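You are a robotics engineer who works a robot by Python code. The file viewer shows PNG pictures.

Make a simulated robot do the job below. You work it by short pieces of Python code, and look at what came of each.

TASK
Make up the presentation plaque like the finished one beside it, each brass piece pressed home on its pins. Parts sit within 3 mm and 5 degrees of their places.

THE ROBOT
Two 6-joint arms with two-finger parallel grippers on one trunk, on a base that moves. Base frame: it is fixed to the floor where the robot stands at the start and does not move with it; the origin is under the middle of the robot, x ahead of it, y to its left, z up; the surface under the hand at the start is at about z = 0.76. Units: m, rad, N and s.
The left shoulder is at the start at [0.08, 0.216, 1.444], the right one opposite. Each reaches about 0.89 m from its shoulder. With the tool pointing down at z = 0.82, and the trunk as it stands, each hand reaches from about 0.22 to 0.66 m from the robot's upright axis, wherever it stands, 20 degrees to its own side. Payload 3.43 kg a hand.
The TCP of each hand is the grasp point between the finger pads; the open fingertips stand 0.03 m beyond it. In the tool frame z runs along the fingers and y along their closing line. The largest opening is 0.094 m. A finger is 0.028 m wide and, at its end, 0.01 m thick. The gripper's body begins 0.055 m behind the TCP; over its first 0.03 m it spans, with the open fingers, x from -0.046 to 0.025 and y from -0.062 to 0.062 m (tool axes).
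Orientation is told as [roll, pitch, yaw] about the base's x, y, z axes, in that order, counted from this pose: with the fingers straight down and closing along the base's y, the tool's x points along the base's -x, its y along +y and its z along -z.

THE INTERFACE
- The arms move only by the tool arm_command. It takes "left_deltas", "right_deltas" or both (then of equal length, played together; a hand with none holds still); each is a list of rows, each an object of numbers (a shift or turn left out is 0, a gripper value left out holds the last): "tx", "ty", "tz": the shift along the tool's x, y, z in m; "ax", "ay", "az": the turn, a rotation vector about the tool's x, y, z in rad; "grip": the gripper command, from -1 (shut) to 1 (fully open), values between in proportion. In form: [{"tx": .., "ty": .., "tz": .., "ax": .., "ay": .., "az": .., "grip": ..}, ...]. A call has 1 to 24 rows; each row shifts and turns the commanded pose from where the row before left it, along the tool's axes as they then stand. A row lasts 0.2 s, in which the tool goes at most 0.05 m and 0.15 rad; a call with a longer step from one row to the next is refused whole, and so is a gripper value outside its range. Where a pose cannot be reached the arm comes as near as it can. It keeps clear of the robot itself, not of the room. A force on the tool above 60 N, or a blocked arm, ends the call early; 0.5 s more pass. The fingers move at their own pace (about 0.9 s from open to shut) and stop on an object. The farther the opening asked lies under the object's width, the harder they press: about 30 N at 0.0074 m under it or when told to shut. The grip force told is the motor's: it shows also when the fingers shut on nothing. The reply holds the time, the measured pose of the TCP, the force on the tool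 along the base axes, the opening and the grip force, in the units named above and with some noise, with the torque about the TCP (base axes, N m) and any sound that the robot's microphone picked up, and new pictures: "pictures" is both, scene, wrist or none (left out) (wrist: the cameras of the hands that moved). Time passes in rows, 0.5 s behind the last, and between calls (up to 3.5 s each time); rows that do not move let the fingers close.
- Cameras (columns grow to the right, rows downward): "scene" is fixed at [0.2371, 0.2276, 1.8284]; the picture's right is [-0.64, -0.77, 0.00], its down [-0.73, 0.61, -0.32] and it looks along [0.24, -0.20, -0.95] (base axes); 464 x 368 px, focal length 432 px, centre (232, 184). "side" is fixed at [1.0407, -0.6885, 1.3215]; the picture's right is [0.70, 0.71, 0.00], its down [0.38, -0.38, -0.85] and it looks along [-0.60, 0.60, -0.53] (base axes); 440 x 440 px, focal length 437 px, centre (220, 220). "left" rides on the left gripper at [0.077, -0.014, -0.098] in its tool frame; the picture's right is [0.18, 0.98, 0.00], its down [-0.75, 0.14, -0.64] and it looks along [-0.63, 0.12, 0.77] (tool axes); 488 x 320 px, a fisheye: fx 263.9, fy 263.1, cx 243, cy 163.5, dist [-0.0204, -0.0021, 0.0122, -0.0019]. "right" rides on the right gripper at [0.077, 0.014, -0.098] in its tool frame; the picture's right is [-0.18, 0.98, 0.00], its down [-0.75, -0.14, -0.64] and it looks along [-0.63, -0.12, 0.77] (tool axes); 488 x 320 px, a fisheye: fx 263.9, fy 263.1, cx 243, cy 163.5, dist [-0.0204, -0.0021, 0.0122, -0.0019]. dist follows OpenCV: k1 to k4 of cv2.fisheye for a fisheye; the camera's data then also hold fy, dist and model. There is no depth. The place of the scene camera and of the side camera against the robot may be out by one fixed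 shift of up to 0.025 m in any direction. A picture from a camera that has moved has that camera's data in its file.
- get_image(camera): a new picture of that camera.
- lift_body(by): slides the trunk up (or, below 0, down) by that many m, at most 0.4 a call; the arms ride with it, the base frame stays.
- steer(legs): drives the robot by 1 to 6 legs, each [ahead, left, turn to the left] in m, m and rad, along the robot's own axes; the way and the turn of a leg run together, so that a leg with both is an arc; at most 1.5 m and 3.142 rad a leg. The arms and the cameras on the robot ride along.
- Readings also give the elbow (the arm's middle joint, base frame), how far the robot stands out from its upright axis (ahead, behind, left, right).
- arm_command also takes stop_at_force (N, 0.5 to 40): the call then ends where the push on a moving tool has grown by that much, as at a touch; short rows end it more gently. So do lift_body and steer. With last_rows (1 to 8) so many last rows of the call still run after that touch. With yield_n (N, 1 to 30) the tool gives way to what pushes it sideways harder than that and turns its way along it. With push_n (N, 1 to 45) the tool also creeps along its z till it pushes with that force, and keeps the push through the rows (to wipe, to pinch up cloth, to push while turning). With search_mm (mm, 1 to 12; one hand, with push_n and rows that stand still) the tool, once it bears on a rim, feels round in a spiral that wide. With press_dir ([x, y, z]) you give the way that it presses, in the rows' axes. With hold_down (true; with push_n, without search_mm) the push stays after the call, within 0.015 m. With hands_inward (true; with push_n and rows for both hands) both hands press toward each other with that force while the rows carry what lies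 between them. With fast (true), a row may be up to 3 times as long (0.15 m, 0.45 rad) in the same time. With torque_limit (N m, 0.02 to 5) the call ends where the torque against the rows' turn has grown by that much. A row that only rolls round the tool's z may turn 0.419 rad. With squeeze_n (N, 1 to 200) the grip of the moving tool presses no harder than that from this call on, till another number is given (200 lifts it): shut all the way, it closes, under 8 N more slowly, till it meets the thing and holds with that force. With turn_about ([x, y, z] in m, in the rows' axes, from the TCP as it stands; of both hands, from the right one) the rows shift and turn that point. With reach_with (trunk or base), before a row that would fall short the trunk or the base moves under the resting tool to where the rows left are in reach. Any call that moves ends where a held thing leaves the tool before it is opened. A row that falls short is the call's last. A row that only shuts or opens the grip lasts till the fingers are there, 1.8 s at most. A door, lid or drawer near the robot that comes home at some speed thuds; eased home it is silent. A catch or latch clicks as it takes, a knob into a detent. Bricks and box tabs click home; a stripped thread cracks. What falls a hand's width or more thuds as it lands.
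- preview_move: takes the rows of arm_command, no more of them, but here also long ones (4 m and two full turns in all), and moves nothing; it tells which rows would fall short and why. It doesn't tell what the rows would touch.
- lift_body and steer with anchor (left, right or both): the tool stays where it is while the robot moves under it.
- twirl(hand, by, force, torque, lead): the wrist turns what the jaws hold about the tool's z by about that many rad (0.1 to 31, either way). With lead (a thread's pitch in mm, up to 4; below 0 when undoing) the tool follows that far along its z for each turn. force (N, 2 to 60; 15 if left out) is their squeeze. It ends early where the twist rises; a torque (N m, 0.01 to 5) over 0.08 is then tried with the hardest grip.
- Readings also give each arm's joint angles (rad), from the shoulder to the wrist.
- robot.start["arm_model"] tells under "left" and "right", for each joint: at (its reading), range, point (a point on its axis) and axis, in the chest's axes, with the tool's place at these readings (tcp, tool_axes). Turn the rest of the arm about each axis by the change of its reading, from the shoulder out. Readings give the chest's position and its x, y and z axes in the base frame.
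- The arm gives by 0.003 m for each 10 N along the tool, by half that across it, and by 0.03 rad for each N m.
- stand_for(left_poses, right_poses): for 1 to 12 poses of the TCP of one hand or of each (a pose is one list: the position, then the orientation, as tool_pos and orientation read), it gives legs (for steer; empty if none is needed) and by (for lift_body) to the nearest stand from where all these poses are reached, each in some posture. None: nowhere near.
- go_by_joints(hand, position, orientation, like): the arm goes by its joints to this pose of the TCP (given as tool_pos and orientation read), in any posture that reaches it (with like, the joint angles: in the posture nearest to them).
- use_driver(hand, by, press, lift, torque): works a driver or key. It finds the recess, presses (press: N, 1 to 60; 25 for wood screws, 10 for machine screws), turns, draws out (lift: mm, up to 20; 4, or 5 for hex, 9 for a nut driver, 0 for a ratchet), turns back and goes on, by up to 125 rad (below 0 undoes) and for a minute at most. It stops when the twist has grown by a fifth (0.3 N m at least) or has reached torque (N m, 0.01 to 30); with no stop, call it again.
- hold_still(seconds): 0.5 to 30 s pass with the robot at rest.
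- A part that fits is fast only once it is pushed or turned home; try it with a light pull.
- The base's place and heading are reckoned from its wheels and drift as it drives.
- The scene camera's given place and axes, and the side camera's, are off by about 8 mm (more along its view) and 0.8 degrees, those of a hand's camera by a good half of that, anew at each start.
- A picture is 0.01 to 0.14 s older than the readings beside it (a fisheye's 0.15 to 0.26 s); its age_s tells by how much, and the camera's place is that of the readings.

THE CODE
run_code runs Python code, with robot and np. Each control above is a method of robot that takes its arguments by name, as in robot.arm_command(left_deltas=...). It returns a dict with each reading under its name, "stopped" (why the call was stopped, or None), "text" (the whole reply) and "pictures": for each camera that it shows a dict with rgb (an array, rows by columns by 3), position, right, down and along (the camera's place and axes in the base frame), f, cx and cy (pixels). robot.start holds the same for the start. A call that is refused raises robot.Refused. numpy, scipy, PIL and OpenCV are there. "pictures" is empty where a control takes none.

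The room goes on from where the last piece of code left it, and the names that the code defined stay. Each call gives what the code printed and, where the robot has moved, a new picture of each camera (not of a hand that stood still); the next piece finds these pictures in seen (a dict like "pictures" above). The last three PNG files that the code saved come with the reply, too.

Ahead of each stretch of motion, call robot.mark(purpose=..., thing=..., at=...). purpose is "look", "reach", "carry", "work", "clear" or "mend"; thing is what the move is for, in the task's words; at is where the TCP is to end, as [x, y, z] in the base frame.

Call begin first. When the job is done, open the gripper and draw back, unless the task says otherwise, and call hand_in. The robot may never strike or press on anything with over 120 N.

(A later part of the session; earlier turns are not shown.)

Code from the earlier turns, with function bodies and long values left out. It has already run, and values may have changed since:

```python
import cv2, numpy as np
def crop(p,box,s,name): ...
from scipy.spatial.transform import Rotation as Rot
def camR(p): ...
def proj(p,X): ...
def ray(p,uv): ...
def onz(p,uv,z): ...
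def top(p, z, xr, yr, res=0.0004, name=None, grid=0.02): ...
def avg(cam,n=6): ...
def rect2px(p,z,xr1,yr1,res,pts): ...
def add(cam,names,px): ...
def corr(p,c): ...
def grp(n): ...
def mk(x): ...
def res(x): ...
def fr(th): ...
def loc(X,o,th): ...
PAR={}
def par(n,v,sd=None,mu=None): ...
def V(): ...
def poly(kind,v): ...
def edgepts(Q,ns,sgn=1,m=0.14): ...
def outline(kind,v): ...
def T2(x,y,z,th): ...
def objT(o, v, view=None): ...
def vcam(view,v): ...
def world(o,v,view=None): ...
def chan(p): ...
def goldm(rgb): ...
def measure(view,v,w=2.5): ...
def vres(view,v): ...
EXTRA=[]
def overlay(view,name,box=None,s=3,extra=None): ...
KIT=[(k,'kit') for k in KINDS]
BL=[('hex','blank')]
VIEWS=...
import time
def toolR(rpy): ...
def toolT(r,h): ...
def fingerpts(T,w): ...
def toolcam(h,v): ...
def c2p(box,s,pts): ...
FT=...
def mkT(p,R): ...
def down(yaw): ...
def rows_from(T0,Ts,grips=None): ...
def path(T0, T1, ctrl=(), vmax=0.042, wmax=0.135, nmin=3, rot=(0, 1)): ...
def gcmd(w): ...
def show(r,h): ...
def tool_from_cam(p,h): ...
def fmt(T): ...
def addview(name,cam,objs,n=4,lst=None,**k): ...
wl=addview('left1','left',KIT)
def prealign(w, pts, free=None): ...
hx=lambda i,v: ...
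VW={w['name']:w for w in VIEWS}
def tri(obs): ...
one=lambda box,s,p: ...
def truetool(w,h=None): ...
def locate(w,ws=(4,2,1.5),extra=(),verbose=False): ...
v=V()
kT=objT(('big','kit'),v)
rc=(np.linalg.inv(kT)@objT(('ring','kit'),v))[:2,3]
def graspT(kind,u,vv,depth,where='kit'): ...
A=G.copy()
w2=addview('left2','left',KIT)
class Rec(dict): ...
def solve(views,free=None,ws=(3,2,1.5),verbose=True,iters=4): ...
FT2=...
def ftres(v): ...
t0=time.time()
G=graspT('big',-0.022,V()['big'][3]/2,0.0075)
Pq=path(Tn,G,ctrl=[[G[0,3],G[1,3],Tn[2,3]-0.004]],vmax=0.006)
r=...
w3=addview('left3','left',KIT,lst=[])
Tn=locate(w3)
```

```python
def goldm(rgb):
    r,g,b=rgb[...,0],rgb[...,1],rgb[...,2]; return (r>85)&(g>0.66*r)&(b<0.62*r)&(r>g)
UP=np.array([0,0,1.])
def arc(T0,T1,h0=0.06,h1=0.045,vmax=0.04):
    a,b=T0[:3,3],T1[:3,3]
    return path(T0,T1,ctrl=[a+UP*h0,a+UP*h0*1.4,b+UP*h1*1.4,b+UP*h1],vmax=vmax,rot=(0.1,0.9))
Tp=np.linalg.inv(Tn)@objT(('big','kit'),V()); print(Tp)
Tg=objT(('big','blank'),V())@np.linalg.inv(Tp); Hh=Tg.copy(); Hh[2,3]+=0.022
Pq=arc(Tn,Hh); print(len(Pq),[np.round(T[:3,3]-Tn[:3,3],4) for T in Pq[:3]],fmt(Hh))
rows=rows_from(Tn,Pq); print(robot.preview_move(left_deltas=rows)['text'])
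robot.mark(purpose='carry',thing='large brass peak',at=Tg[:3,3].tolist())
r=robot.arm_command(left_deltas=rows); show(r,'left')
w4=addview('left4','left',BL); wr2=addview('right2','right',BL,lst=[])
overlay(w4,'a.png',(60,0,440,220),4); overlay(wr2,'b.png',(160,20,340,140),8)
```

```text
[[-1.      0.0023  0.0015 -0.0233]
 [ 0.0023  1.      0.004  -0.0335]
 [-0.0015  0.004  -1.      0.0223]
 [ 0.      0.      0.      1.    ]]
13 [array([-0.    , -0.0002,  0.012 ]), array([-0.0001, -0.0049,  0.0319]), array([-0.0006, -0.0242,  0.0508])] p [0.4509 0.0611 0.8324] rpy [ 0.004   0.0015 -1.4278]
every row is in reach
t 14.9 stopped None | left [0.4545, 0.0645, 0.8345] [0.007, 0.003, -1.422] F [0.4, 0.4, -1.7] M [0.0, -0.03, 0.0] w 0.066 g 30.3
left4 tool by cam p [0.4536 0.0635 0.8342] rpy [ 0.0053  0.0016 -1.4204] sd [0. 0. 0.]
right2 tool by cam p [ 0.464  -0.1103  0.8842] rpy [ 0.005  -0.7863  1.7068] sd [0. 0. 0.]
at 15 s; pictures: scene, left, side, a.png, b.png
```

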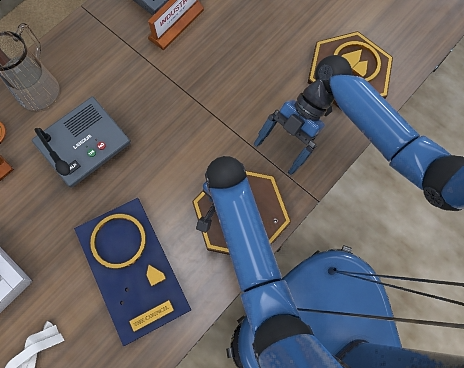

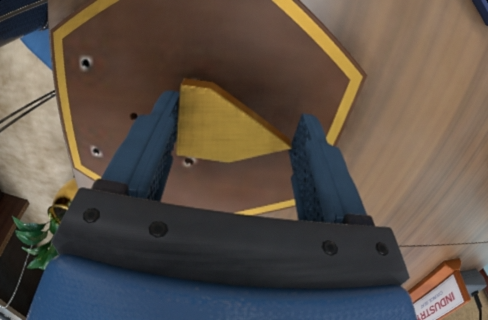

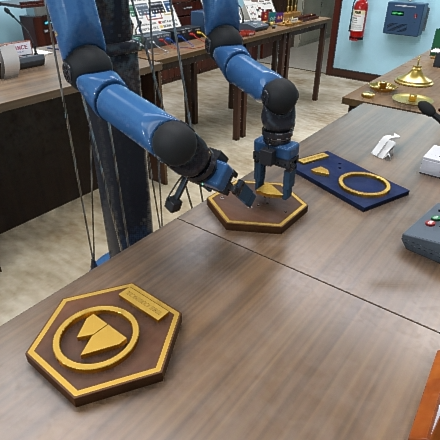

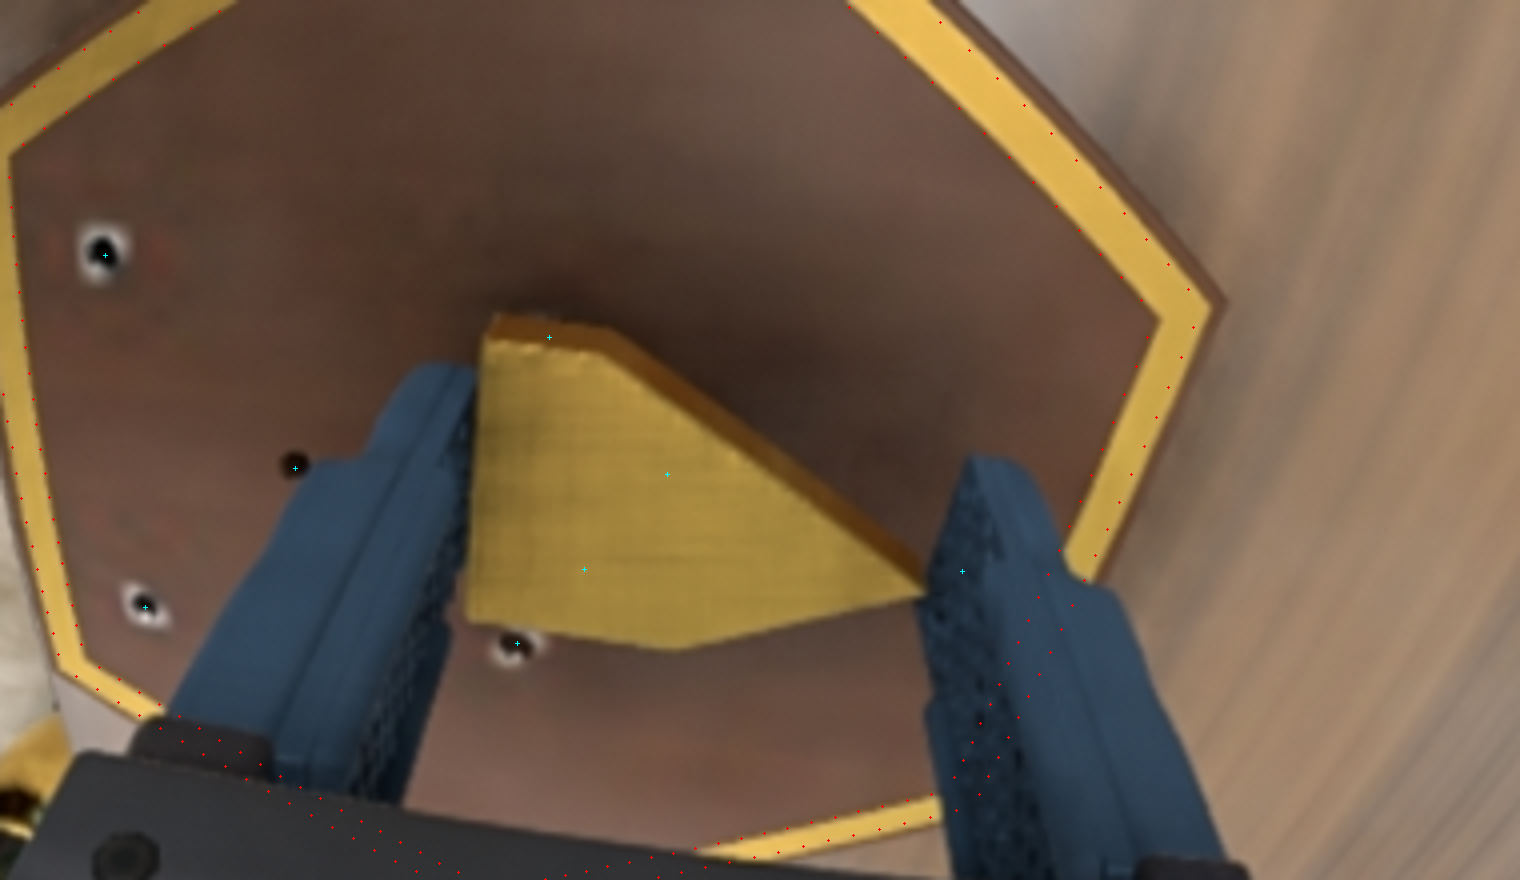

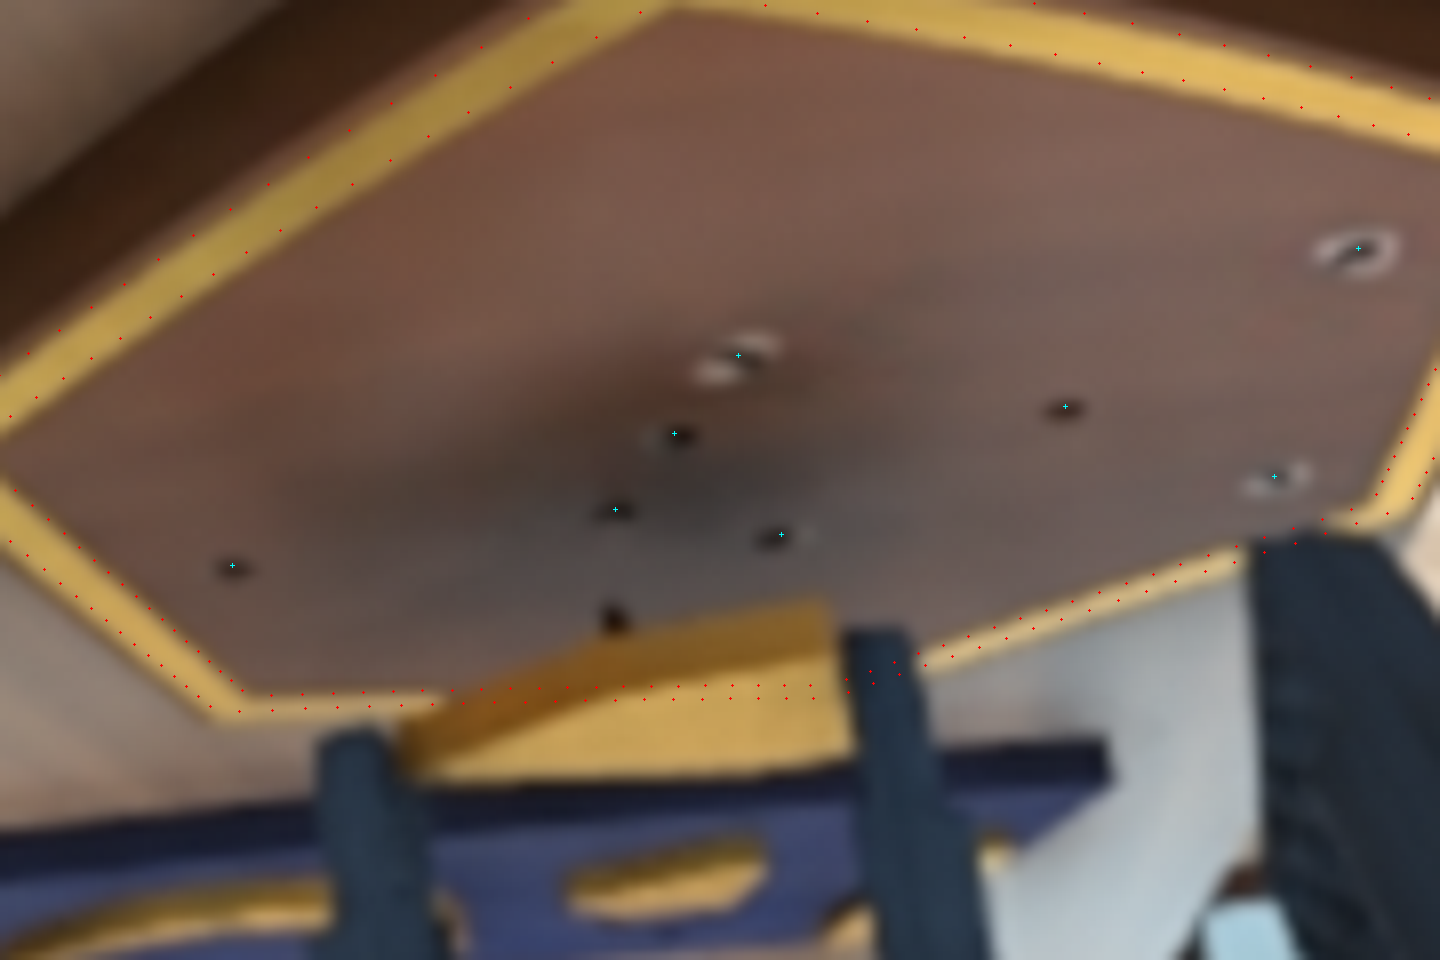

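```python
def setF(name,T):
    th=np.arctan2(T[1,1],T[0,1]); rv=Rot.from_matrix(T2(0,0,0,th)[:3,:3].T@T[:3,:3]).as_rotvec()
    par(name,[*T[:3,3],th,rv[0],rv[1]],np.array([.005]*3+[.03,.03,.03]))
def rview(name,objs,lst=None):
    p=avg('right',4)
    for k in['position','right','down','along']: p[k]=VW['right1']['p'][k]
    w=dict(name=name,cam='right',p=p,objs=objs,jit='j_'+name); par(w['jit'],PAR['j_right1']['v'],np.array([.0003]*3+[.0007]*3))
    if lst is not None: lst.append(w)
    return w
def relpose(T,kind,where='blank'):
    D=np.linalg.inv(objT((kind,where),V()))@T; return 'du,dv,dz mm %s  rot deg %s'%(np.round(D[:3,3]*1000,2),np.round(np.degrees(Rot.from_matrix(D[:3,:3]).as_rotvec()),2))
Tn=locate(w4)
setF('F_big1',Tn@Tp); print(relpose(Tn@Tp,'big'))
w4['objs']=BL+[('big','F_big1')]; wr2=rview('right2',BL+[('big','F_big1')],VIEWS)
w4['holes']=dict(zip((6,1,7),c2p((60,0),4,[(103,253),(294,464),(144,604)])))
solve(VIEWS,ws=(2,1.5),iters=3,verbose=['c_left','c_right','zp','zk','h','hex','big','blank','F_big1','L_big','holes'])
Tn=truetool(w4); Fb=objT(('big','F_big1'),V()); print(fmt(Tn)); print(relpose(Fb,'big')); print(np.linalg.inv(Tn)@Fb)
v=V(); pins=v['holes'].reshape(8,2)[[2,3]]-v['L_big']
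ex=np.array([(Fb@np.array([*p_,z,1]))[:3] for p_ in pins for z in(-0.010,-0.016,-0.018,-0.020)])
overlay(w4,'a.png',(40,0,420,220),4,extra=ex); overlay(wr2,'b.png',(190,50,290,130),14,extra=ex)
```

```text
left4 121 rms 0.15 tool p [0.453  0.0629 0.8329] rpy [ 0.005   0.0018 -1.4195]
du,dv,dz mm [-1.28  2.58 22.5 ]  rot deg [0.06 0.02 0.48]
scene0 1012 rms px 0.149 med 0.074 
side0 1030 rms px 0.160 med 0.095 
left0 244 rms px 0.181 med 0.084 [ 0.0002 -0.0015 -0.0011 -0.001   0.0009  0.0005]
right0 574 rms px 0.150 med 0.095 [-0.0001  0.0009 -0.0002 -0.0001 -0.0003  0.0007]
left1 226 rms px 0.242 med 0.100 [ 0.0002  0.0001 -0.0014  0.0009  0.0009 -0.0005]
right1 212 rms px 0.152 med 0.111 [ 0.0003 -0.0004  0.0001  0.0009  0.0003  0.0007]
scene1 240 rms px 0.116 med 0.062 
left2 196 rms px 0.258 med 0.137 [ 0.0007  0.0002  0.0004  0.0007 -0.0013  0.0006]
left4 172 rms px 0.161 med 0.107 [-0.0005 -0.0004  0.0007  0.0005 -0.0004 -0.0007]
right2 223 rms px 0.197 med 0.087 [ 0.     -0.0006  0.      0.0007  0.0004  0.0006]
c_left [ 0.0025  0.0017 -0.0005  0.0043 -0.0017 -0.0061] +- [0.0002 0.0004 0.0006 0.001  0.0011 0.0011]
c_right [ 0.005   0.0025 -0.0015  0.0052  0.0032  0.0128] +- [0.0003 0.0004 0.0008 0.0008 0.0012 0.0007]
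zp [0.7787] +- [0.0004]
zk [0.7823] +- [0.0005]
h [0.0093] +- [0.0001]
hex [0.1209 0.1124] +- [0.0002 0.0002]
big [0.0452 0.0316 0.0175 0.0654 0.0153] +- [0.0001 0.0002 0.0001 0.0002 0.0002]
L_big [ 0.0033 -0.0054] +- [0.0001 0.0001]
blank [0.4261 0.0375 0.1449] +- [0.0003 0.0004 0.0011]
holes [ 0.0001  0.0809 -0.0006 -0.0414 -0.0309  0.0024 -0.0091  0.0251  0.0129  0.0134  0.0328  0.0024 -0.0383 -0.0775  0.0376 -0.0781] +- [0.0005 0.0005 0.0004 0.0004 0.0005 0.0005 0.0005 0.0005 0.0006 0.0005 0.0005 0.0005 0.0004 0.0004 0.0005 0.0004]
F_big1 [0.4237 0.0354 0.8107 0.1487 0.0021 0.0177] +- [0.0003 0.0004 0.0005 0.0031 0.003  0.0032]
p [0.4531 0.0632 0.8333] rpy [ 0.0045  0.0019 -1.4201]
du,dv,dz mm [-1.63  2.85 22.58]  rot deg [0.12 1.01 0.21]
[[-0.9999 -0.002  -0.0158 -0.0231]
 [-0.0021  1.      0.0023 -0.0333]
 [ 0.0158  0.0024 -0.9999  0.0224]
 [ 0.      0.      0.      1.    ]]
at 15 s; pictures: a.png, b.png
```

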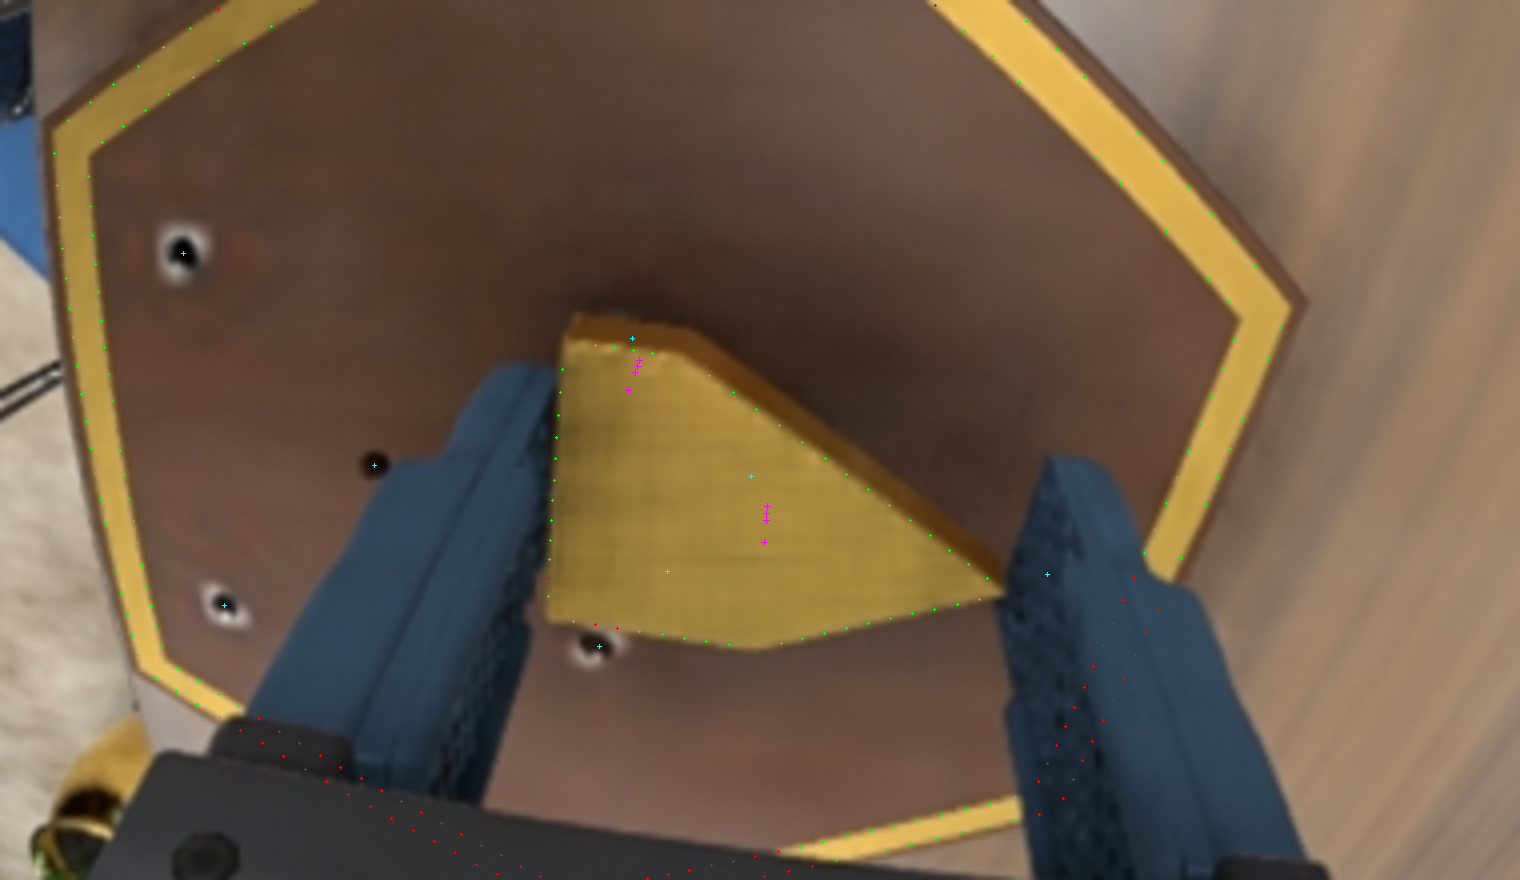

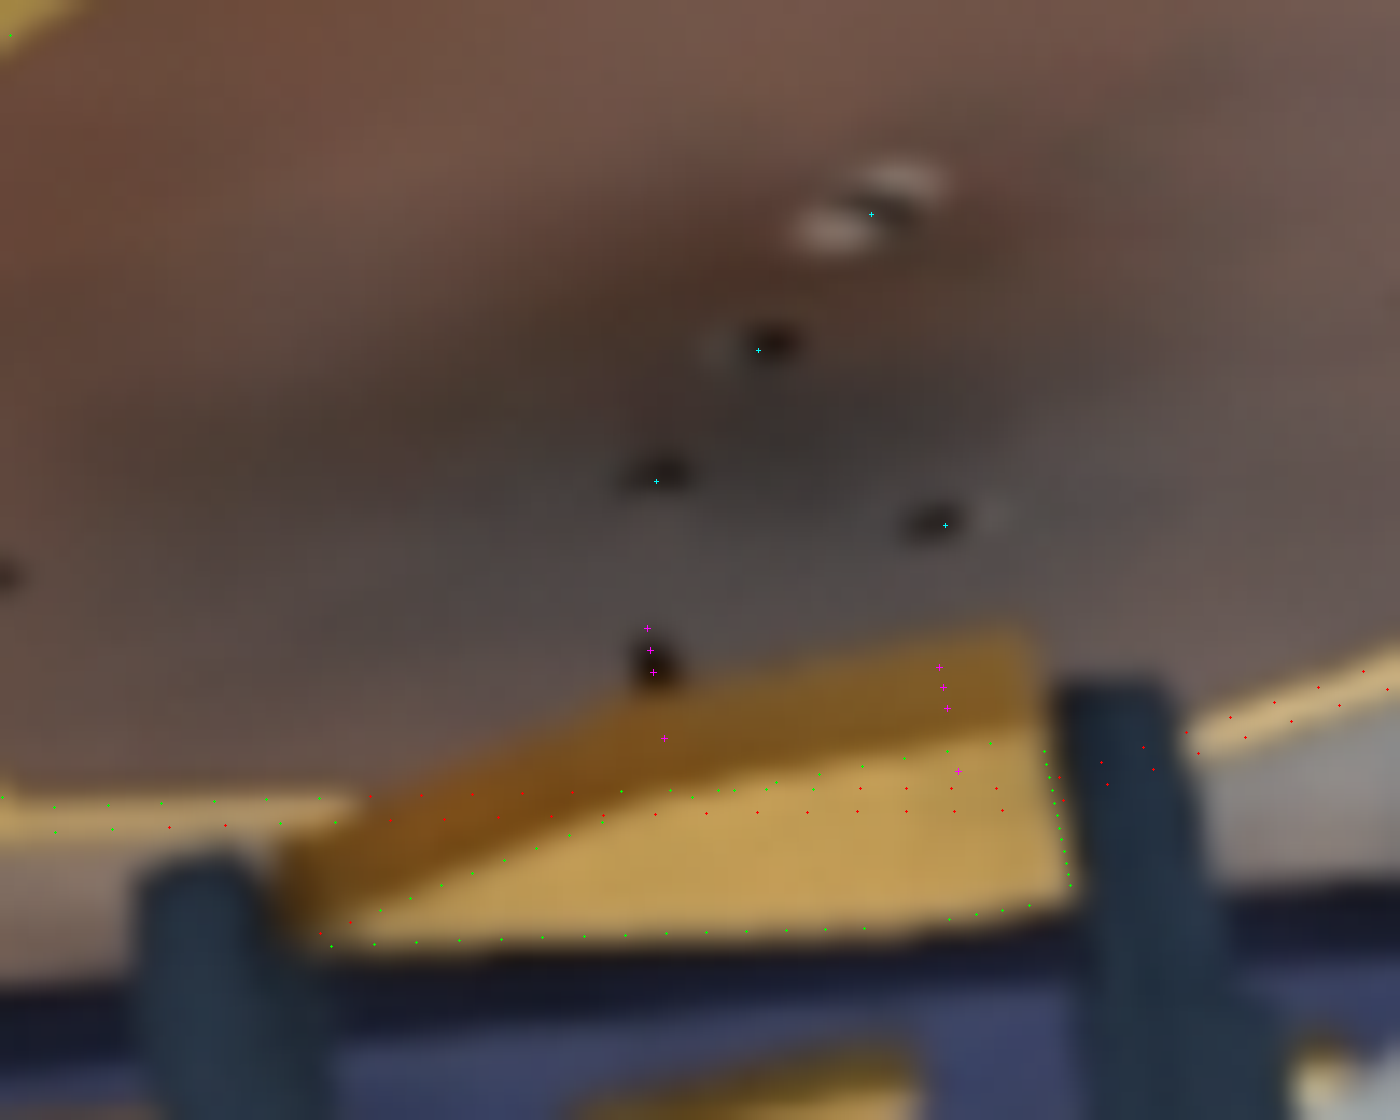

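```python
Tp[:3,3]=0.5*(Tp[:3,3]+(np.linalg.inv(Tn)@Fb)[:3,3]); Tp[:3,:3]=Tp[:3,:3]@Rot.from_rotvec([0,0,-0.002]).as_matrix()
print(relpose(Tn@Tp,'big'))
Tg=objT(('big','blank'),V())@np.linalg.inv(Tp); Hh=Tg.copy(); Hh[2,3]+=0.011
Pq=path(Tn,Hh,ctrl=[[Hh[0,3],Hh[1,3],Hh[2,3]+0.005]],vmax=0.006)
r=robot.arm_command(left_deltas=rows_from(Tn,Pq),stop_at_force=3); show(r,'left')
def check(name,kind,Tp,others=()):
    w=addview(name,'left',BL+list(others),lst=[]); T=locate(w); print('by hand  ',relpose(T@Tp,kind))
    fn='F_'+name; setF(fn,T@Tp); w['objs']=BL+list(others)+[(kind,fn)]; wr=rview(name+'r',BL+list(others)+[(kind,fn)])
    sv=EXTRA[:]; EXTRA[:]=[]; solve([w,wr],free=[w['jit'],wr['jit'],fn],ws=(2.5,1.5),verbose=False); EXTRA[:]=sv
    F=objT((kind,fn),V()); print('by both  ',relpose(F,kind)); return w,wr,truetool(w),F
w5,wr5,Tn,Fb=check('left5','big',Tp)
ex=np.array([(Fb@np.array([*p_,z,1]))[:3] for p_ in pins for z in(-0.010,-0.018)])
overlay(w5,'a.png',(40,0,420,220),4,extra=ex); overlay(wr5,'b.png',(190,50,290,130),14,extra=ex)
```

```text
du,dv,dz mm [-1.55  2.74 22.66]  rot deg [0.03 0.02 0.34]
t 15.8 stopped None | left [0.451, 0.0596, 0.8225] [0.006, 0.004, -1.431] F [0.4, -0.3, -1.2] M [-0.01, -0.02, 0.02] w 0.066 g 29.3
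left5 tool by cam p [0.4508 0.0592 0.8218] rpy [ 0.006   0.0022 -1.4291] sd [0. 0. 0.]
left5 111 rms 0.13 tool p [0.4495 0.0606 0.8238] rpy [ 0.0053  0.0029 -1.4254]
by hand   du,dv,dz mm [ 0.34 -1.31 13.12]  rot deg [0.07 0.08 0.04]
by both   du,dv,dz mm [-0.09 -1.17 13.57]  rot deg [ 0.25  1.13 -0.07]
at 16 s; pictures: scene, left, side, a.png, b.png
```

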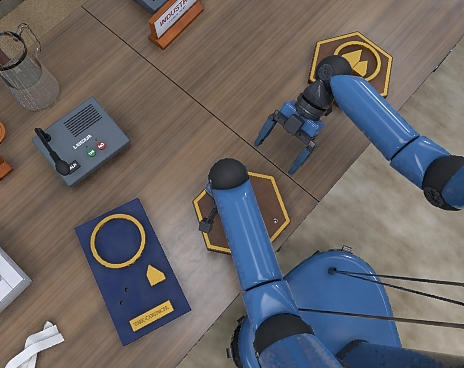

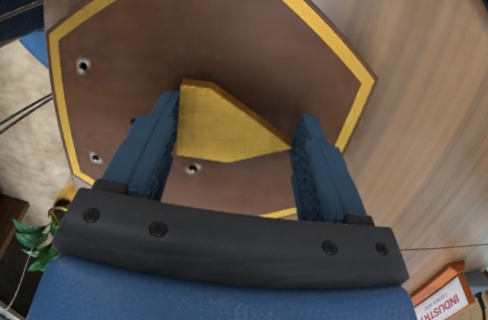

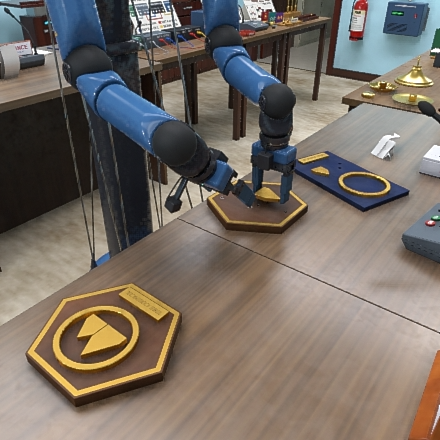

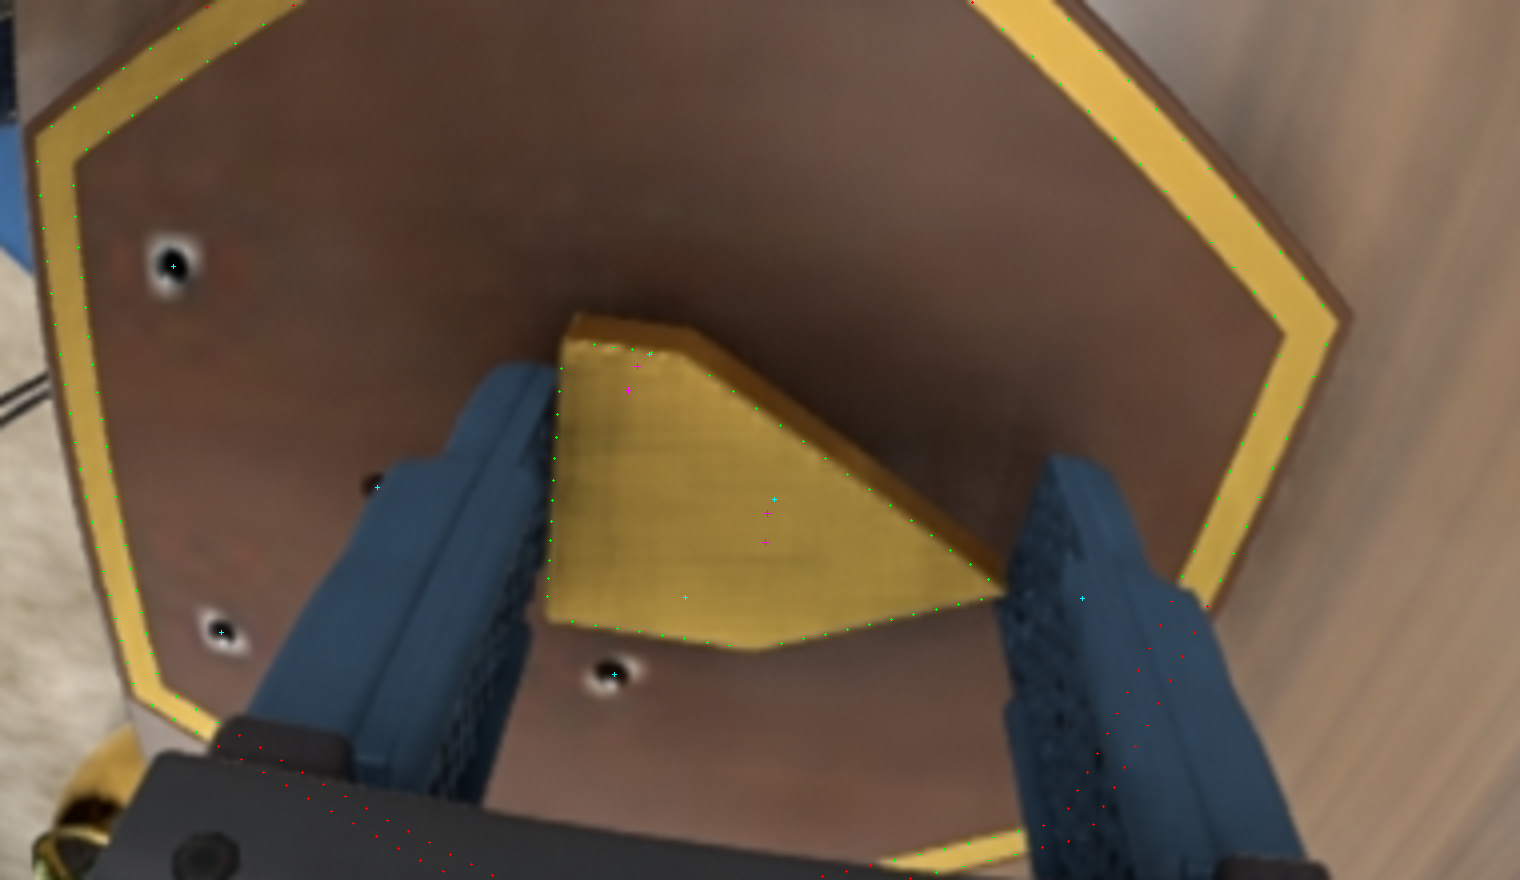

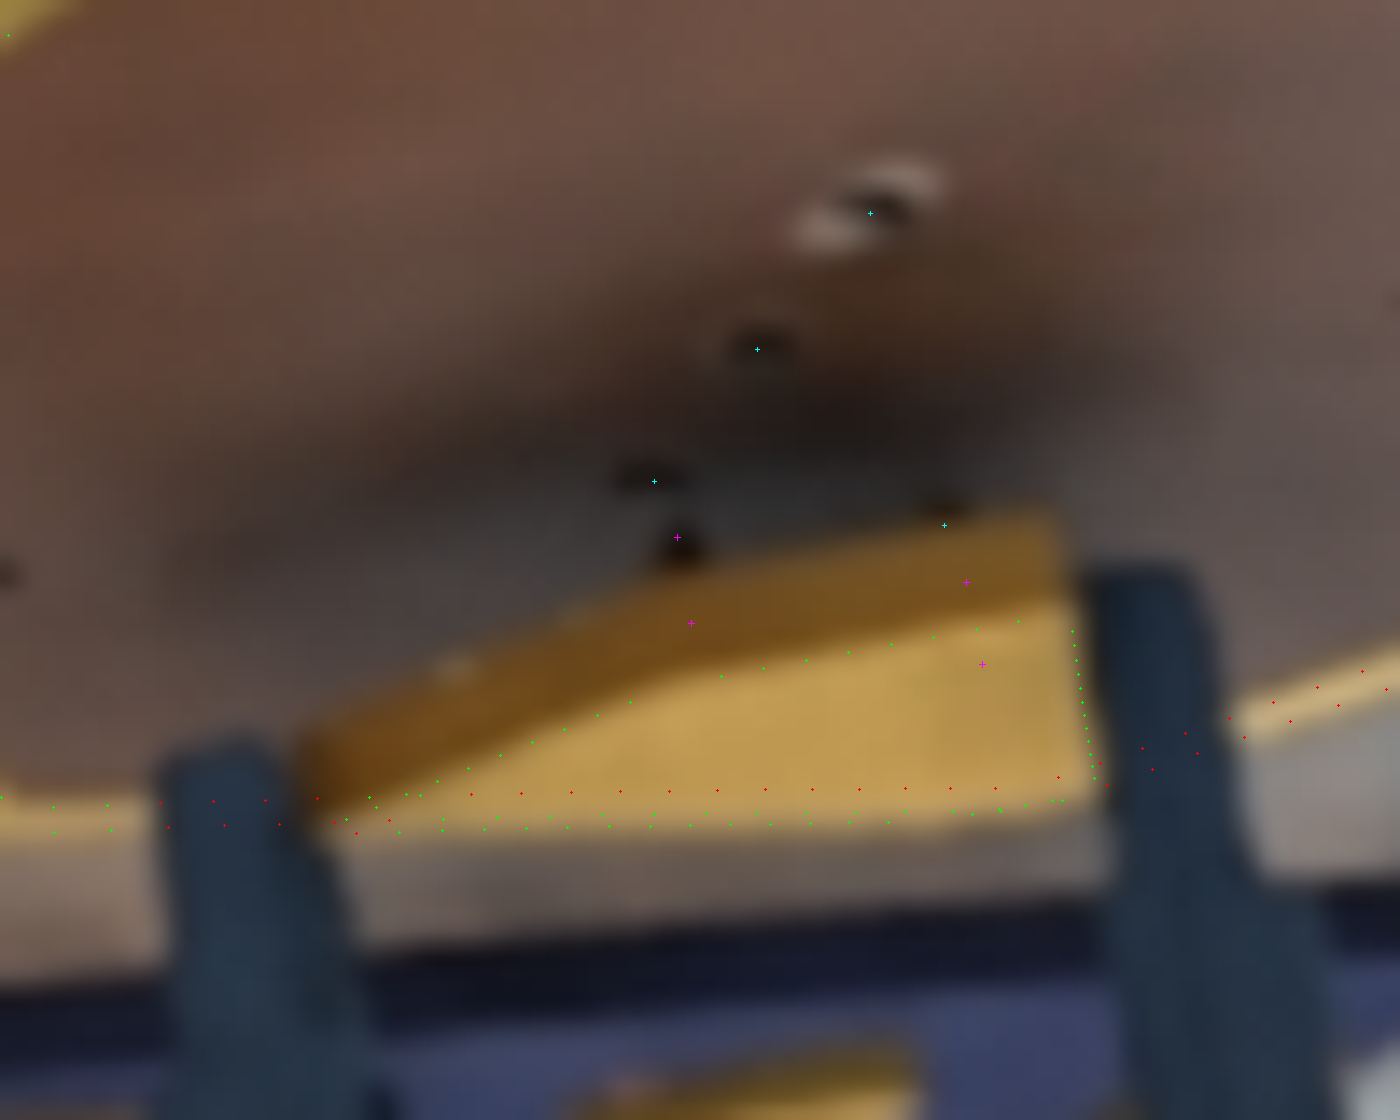

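```python
w6,wr6,Tn,Fb=check('left6','big',Tp)
a=robot.get_image(camera='left'); print(a['pictures']['left']['age_s'])
r=robot.hold_still(seconds=0.5); show(r,'left')
w7,wr7,Tn,Fb=check('left7','big',Tp)
```

```text
left6 tool by cam p [0.4508 0.0592 0.8218] rpy [ 0.006   0.0022 -1.4291] sd [0. 0. 0.]
left6 111 rms 0.13 tool p [0.4495 0.0606 0.8238] rpy [ 0.0053  0.0029 -1.4254]
by hand   du,dv,dz mm [ 0.34 -1.31 13.12]  rot deg [0.07 0.08 0.04]
by both   du,dv,dz mm [-0.08 -1.17 13.56]  rot deg [ 0.28  1.12 -0.05]
0.195
t 16.3 stopped None | left [0.4509, 0.0597, 0.8227] [0.006, 0.004, -1.431] F [0.1, -0.4, -1.2] M [0.04, 0.0, 0.01] w 0.066 g 29.4
left7 tool by cam p [0.4507 0.0593 0.822 ] rpy [ 0.0061  0.002  -1.429 ] sd [0. 0. 0.]
left7 109 rms 0.20 tool p [0.4496 0.0602 0.822 ] rpy [ 0.0057  0.0028 -1.4296]
by hand   du,dv,dz mm [ 0.57 -1.32 11.3 ]  rot deg [ 0.1   0.08 -0.2 ]
by both   du,dv,dz mm [-0.   -1.17 11.97]  rot deg [-0.78  2.39 -0.74]
at 16 s; pictures: scene, side
```

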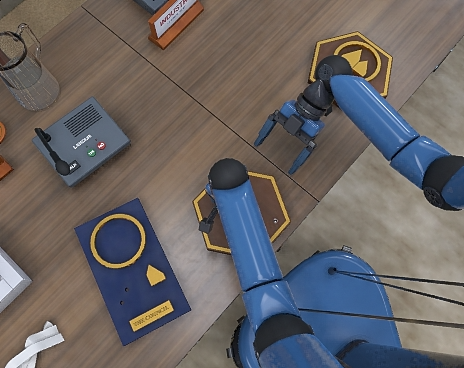

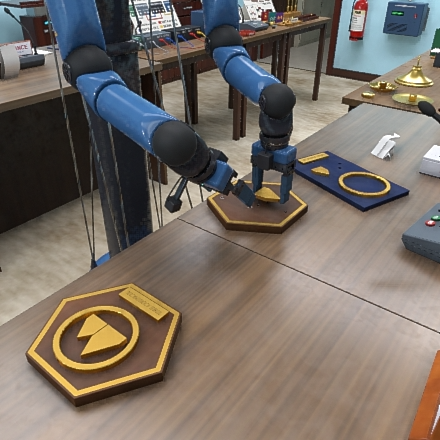

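```python
def insert_rows(Tn,Tg,zend,step=0.0015,first=0.0008):
    # side correction in the first two rows, then straight down
    z0=Tn[2,3]; Ts=[]
    for f,dz in((0.7,first*0.4),(1.0,first)):
        R=Tn[:3,:3]@Rot.from_rotvec(Rot.from_matrix(Tn[:3,:3].T@Tg[:3,:3]).as_rotvec()*f).as_matrix()
        p=Tn[:3,3]+(Tg[:3,3]-Tn[:3,3])*f; p[2]=z0-dz; Ts.append(mkT(p,R))
    n=int(np.ceil((z0-first-zend)/step))
    for z in np.linspace(z0-first,zend,n+1)[1:]:
        T=Tg.copy(); T[2,3]=z; Ts.append(T)
    return rows_from(Tn,Ts)
Tg=objT(('big','blank'),V())@np.linalg.inv(Tp); Tg[:3,3]+=objT(('big','blank'),V())[:3,0]*0.0002
robot.mark(purpose='work',thing='large brass peak',at=Tg[:3,3].tolist())
r=robot.arm_command(left_deltas=insert_rows(Tn,Tg,Tg[2,3]-0.001),stop_at_force=8); show(r,'left'); print(r['text'][:200])
r=robot.hold_still(seconds=0.5); show(r,'left')
w8,wr8,Tn,Fb=check('left8','big',Tp)
overlay(w8,'a.png',(40,0,420,220),4); overlay(wr8,'b.png',(190,50,290,130),14)
```

```text
t 18.1 stopped stopped in row 7 (left hand): the force on the tool changed by as much as was asked; the commanded pose now lies on the row's line, as far along as the tool got | left [0.4517, 0.0595, 0.8196] [0.001, 0.002, -1.424] F [-0.2, -0.6, -2.3] M [0.02, 0.0, 0.08] w 0.066 g 29.7
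t: 18.1
left_tool_pos: [0.4517, 0.0595, 0.8196]
left_orientation: [0.001, 0.002, -1.424]
left_ft_force: [-0.2, -0.6, -2.3]
left_moment: [0.02, 0.0, 0.08]
left_gripper_width: 0.066
left_grasp_force: 29
t 18.6 stopped None | left [0.4517, 0.0595, 0.8196] [0.001, 0.002, -1.424] F [-0.2, 1.1, -1.4] M [0.03, 0.03, 0.03] w 0.066 g 29.6
left8 tool by cam p [0.4521 0.0597 0.8198] rpy [-0.0014  0.0001 -1.4255] sd [0. 0. 0.]
left8 106 rms 0.12 tool p [0.4518 0.0603 0.8186] rpy [-0.0012 -0.0003 -1.4254]
by hand   du,dv,dz mm [0.96 0.81 8.22]  rot deg [-0.29 -0.1   0.04]
by both   du,dv,dz mm [1.24 0.9  7.87]  rot deg [-0.07 -0.08  0.06]
at 19 s; pictures: scene, left, side, a.png, b.png
```

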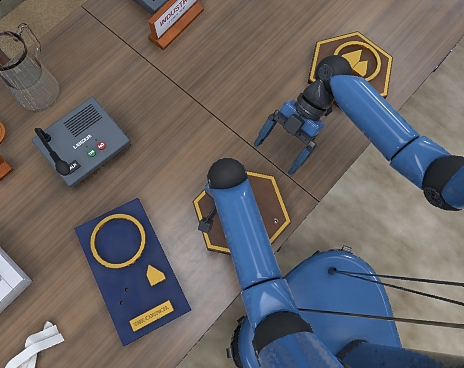

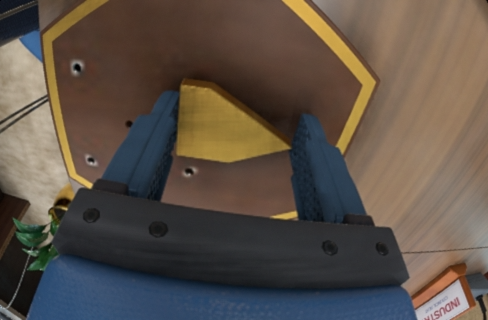

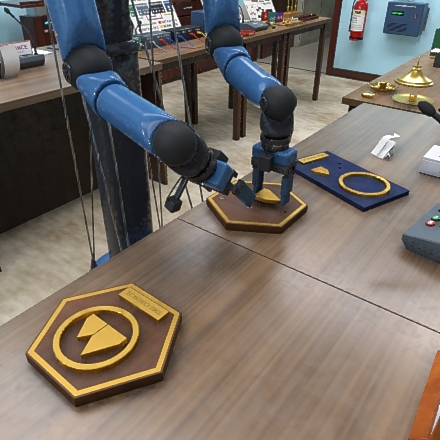

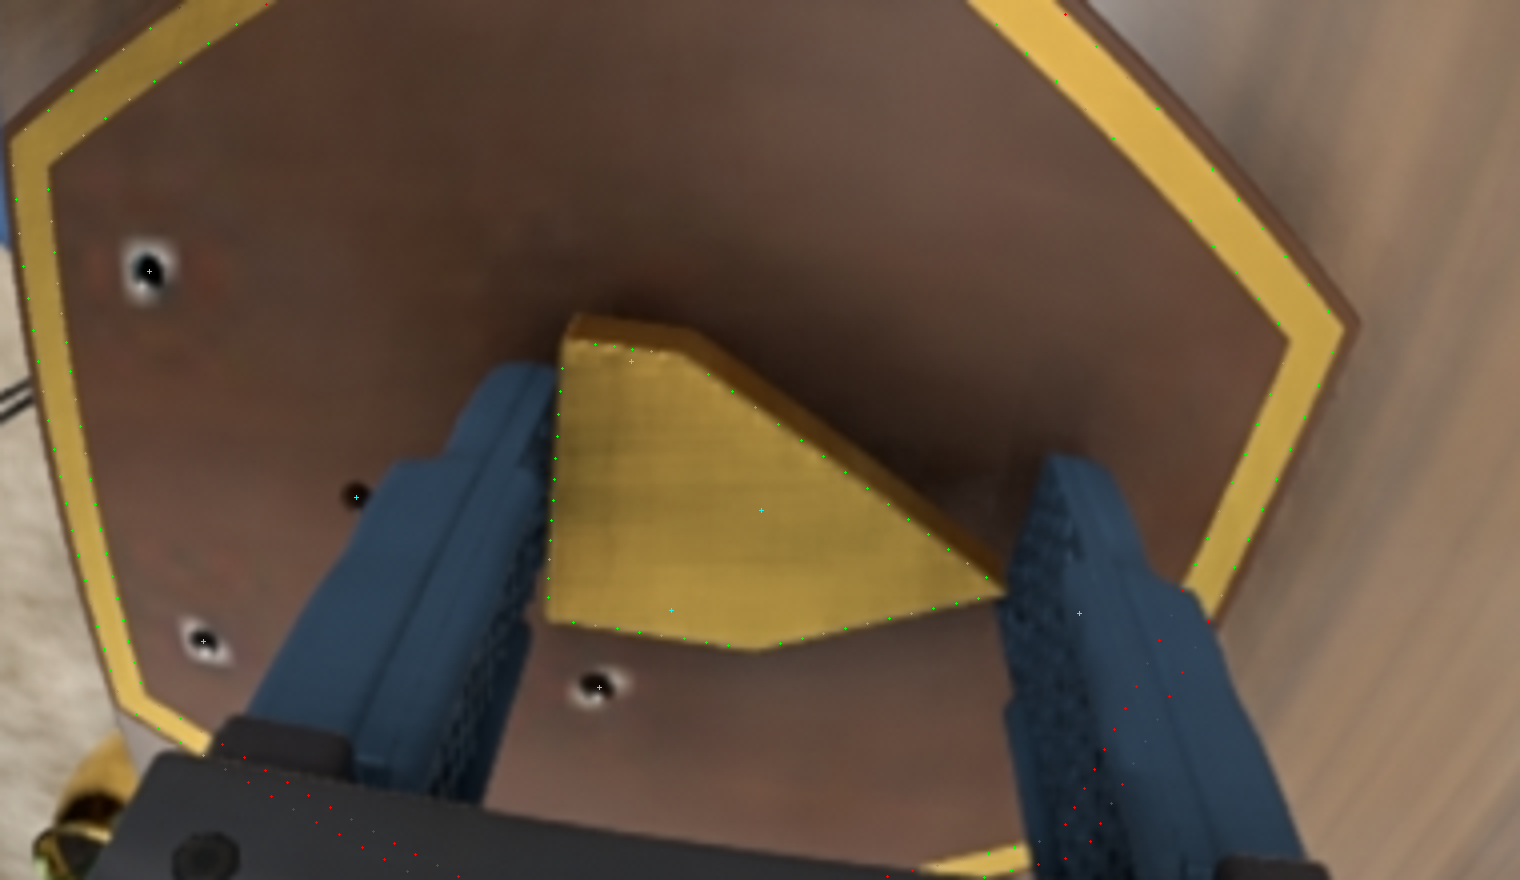

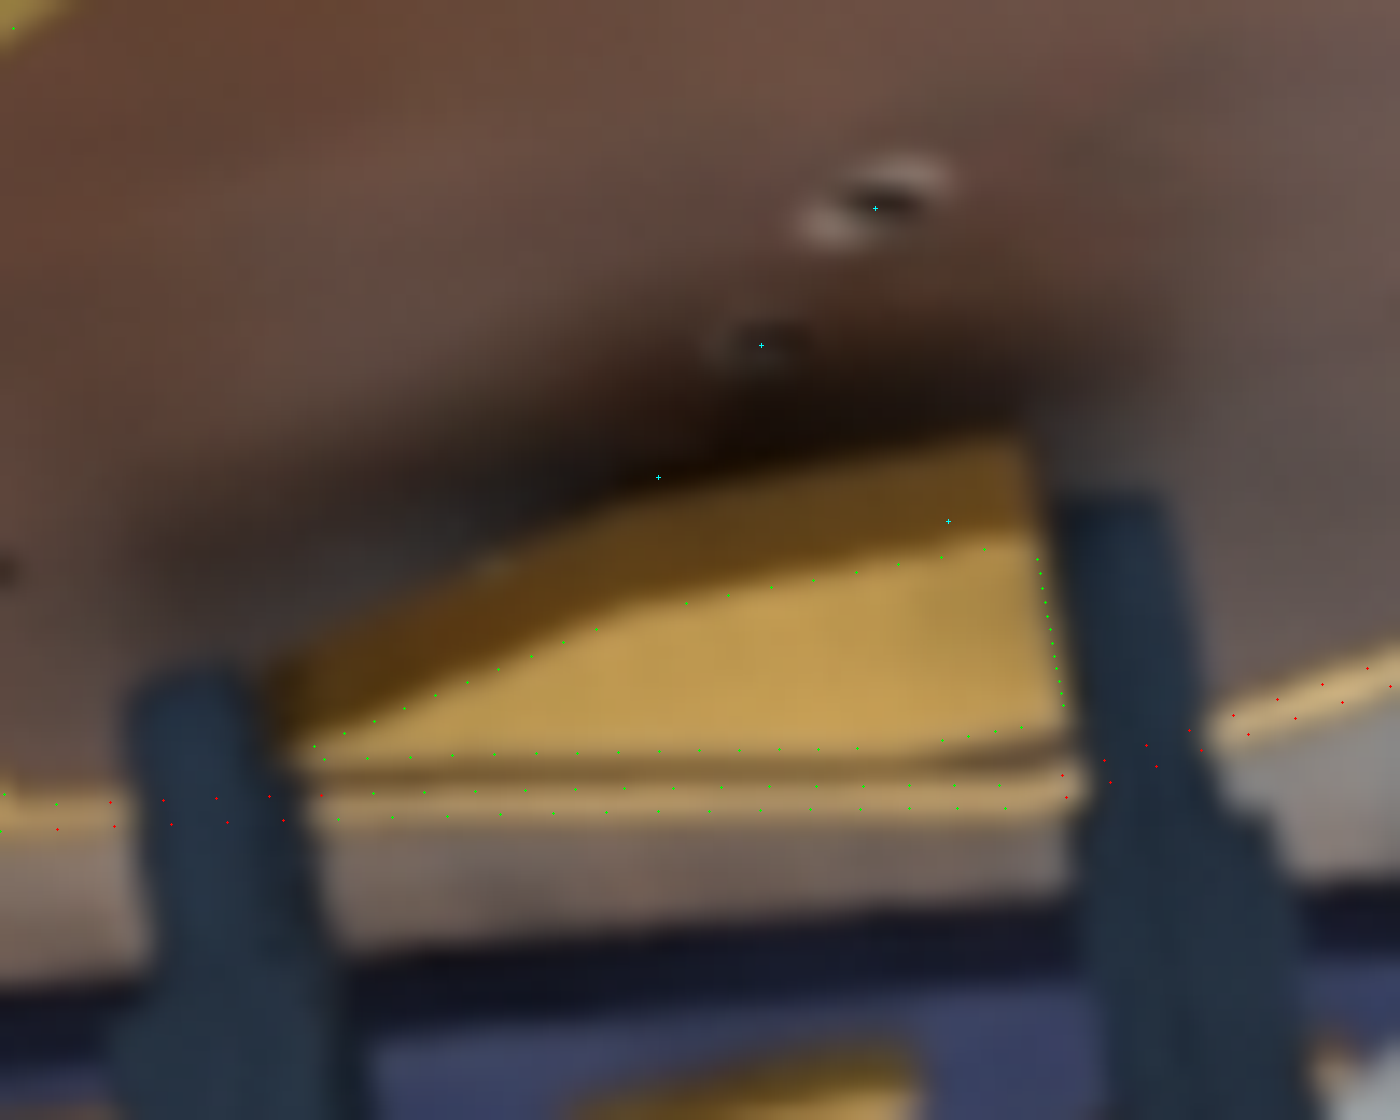

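```python
bR=objT(('hex','blank'),V())[:3,:3]
def slide_rows(Tn,du,dv,n=3,still=2):
    t=Tn[:3,:3].T@(bR@np.array([du,dv,0])); return [dict(tx=float(t[0]/n),ty=float(t[1]/n))for i in range(n)]+[dict(tz=0.0)]*still
r=robot.arm_command(left_deltas=slide_rows(Tn,-0.0011,-0.00085,3,3),push_n=4); show(r,'left'); print(r['text'][-250:])
w9,wr9,Tn,Fb=check('left9','big',Tp)
overlay(wr9,'b.png',(190,50,290,130),14)
```

```text
t 20.0 stopped None | left [0.4516, 0.0604, 0.8192] [0.001, -0.002, -1.424] F [0.1, -1.2, 1.4] M [-0.03, -0.04, 0.07] w 0.066 g 29.7
unk travel left (down, up): [-0.775, 0.065]
robot x, y, heading: [-0.0015, 0.0036, 0.004]
stands out: [0.534, 0.332, 0.307, 0.309]
chest position: [0.0015, -0.0014, 1.4431]
chest axes: [[1.0, 0.0, -0.0002], [0.0, 1.0, 0.0002], [0.0002, -0.0002, 1.0]]
left9 tool by cam p [0.4517 0.0601 0.8192] rpy [-0.0005 -0.0025 -1.4247] sd [0. 0. 0.]
left9 106 rms 0.17 tool p [0.4512 0.0609 0.8175] rpy [-0.0004 -0.0026 -1.4261]
by hand   du,dv,dz mm [0.4  0.3  7.17]  rot deg [-0.25 -0.23  0.  ]
by both   du,dv,dz mm [0.63 0.38 6.9 ]  rot deg [-0.11 -0.06  0.  ]
at 20 s; pictures: scene, side, b.png
```

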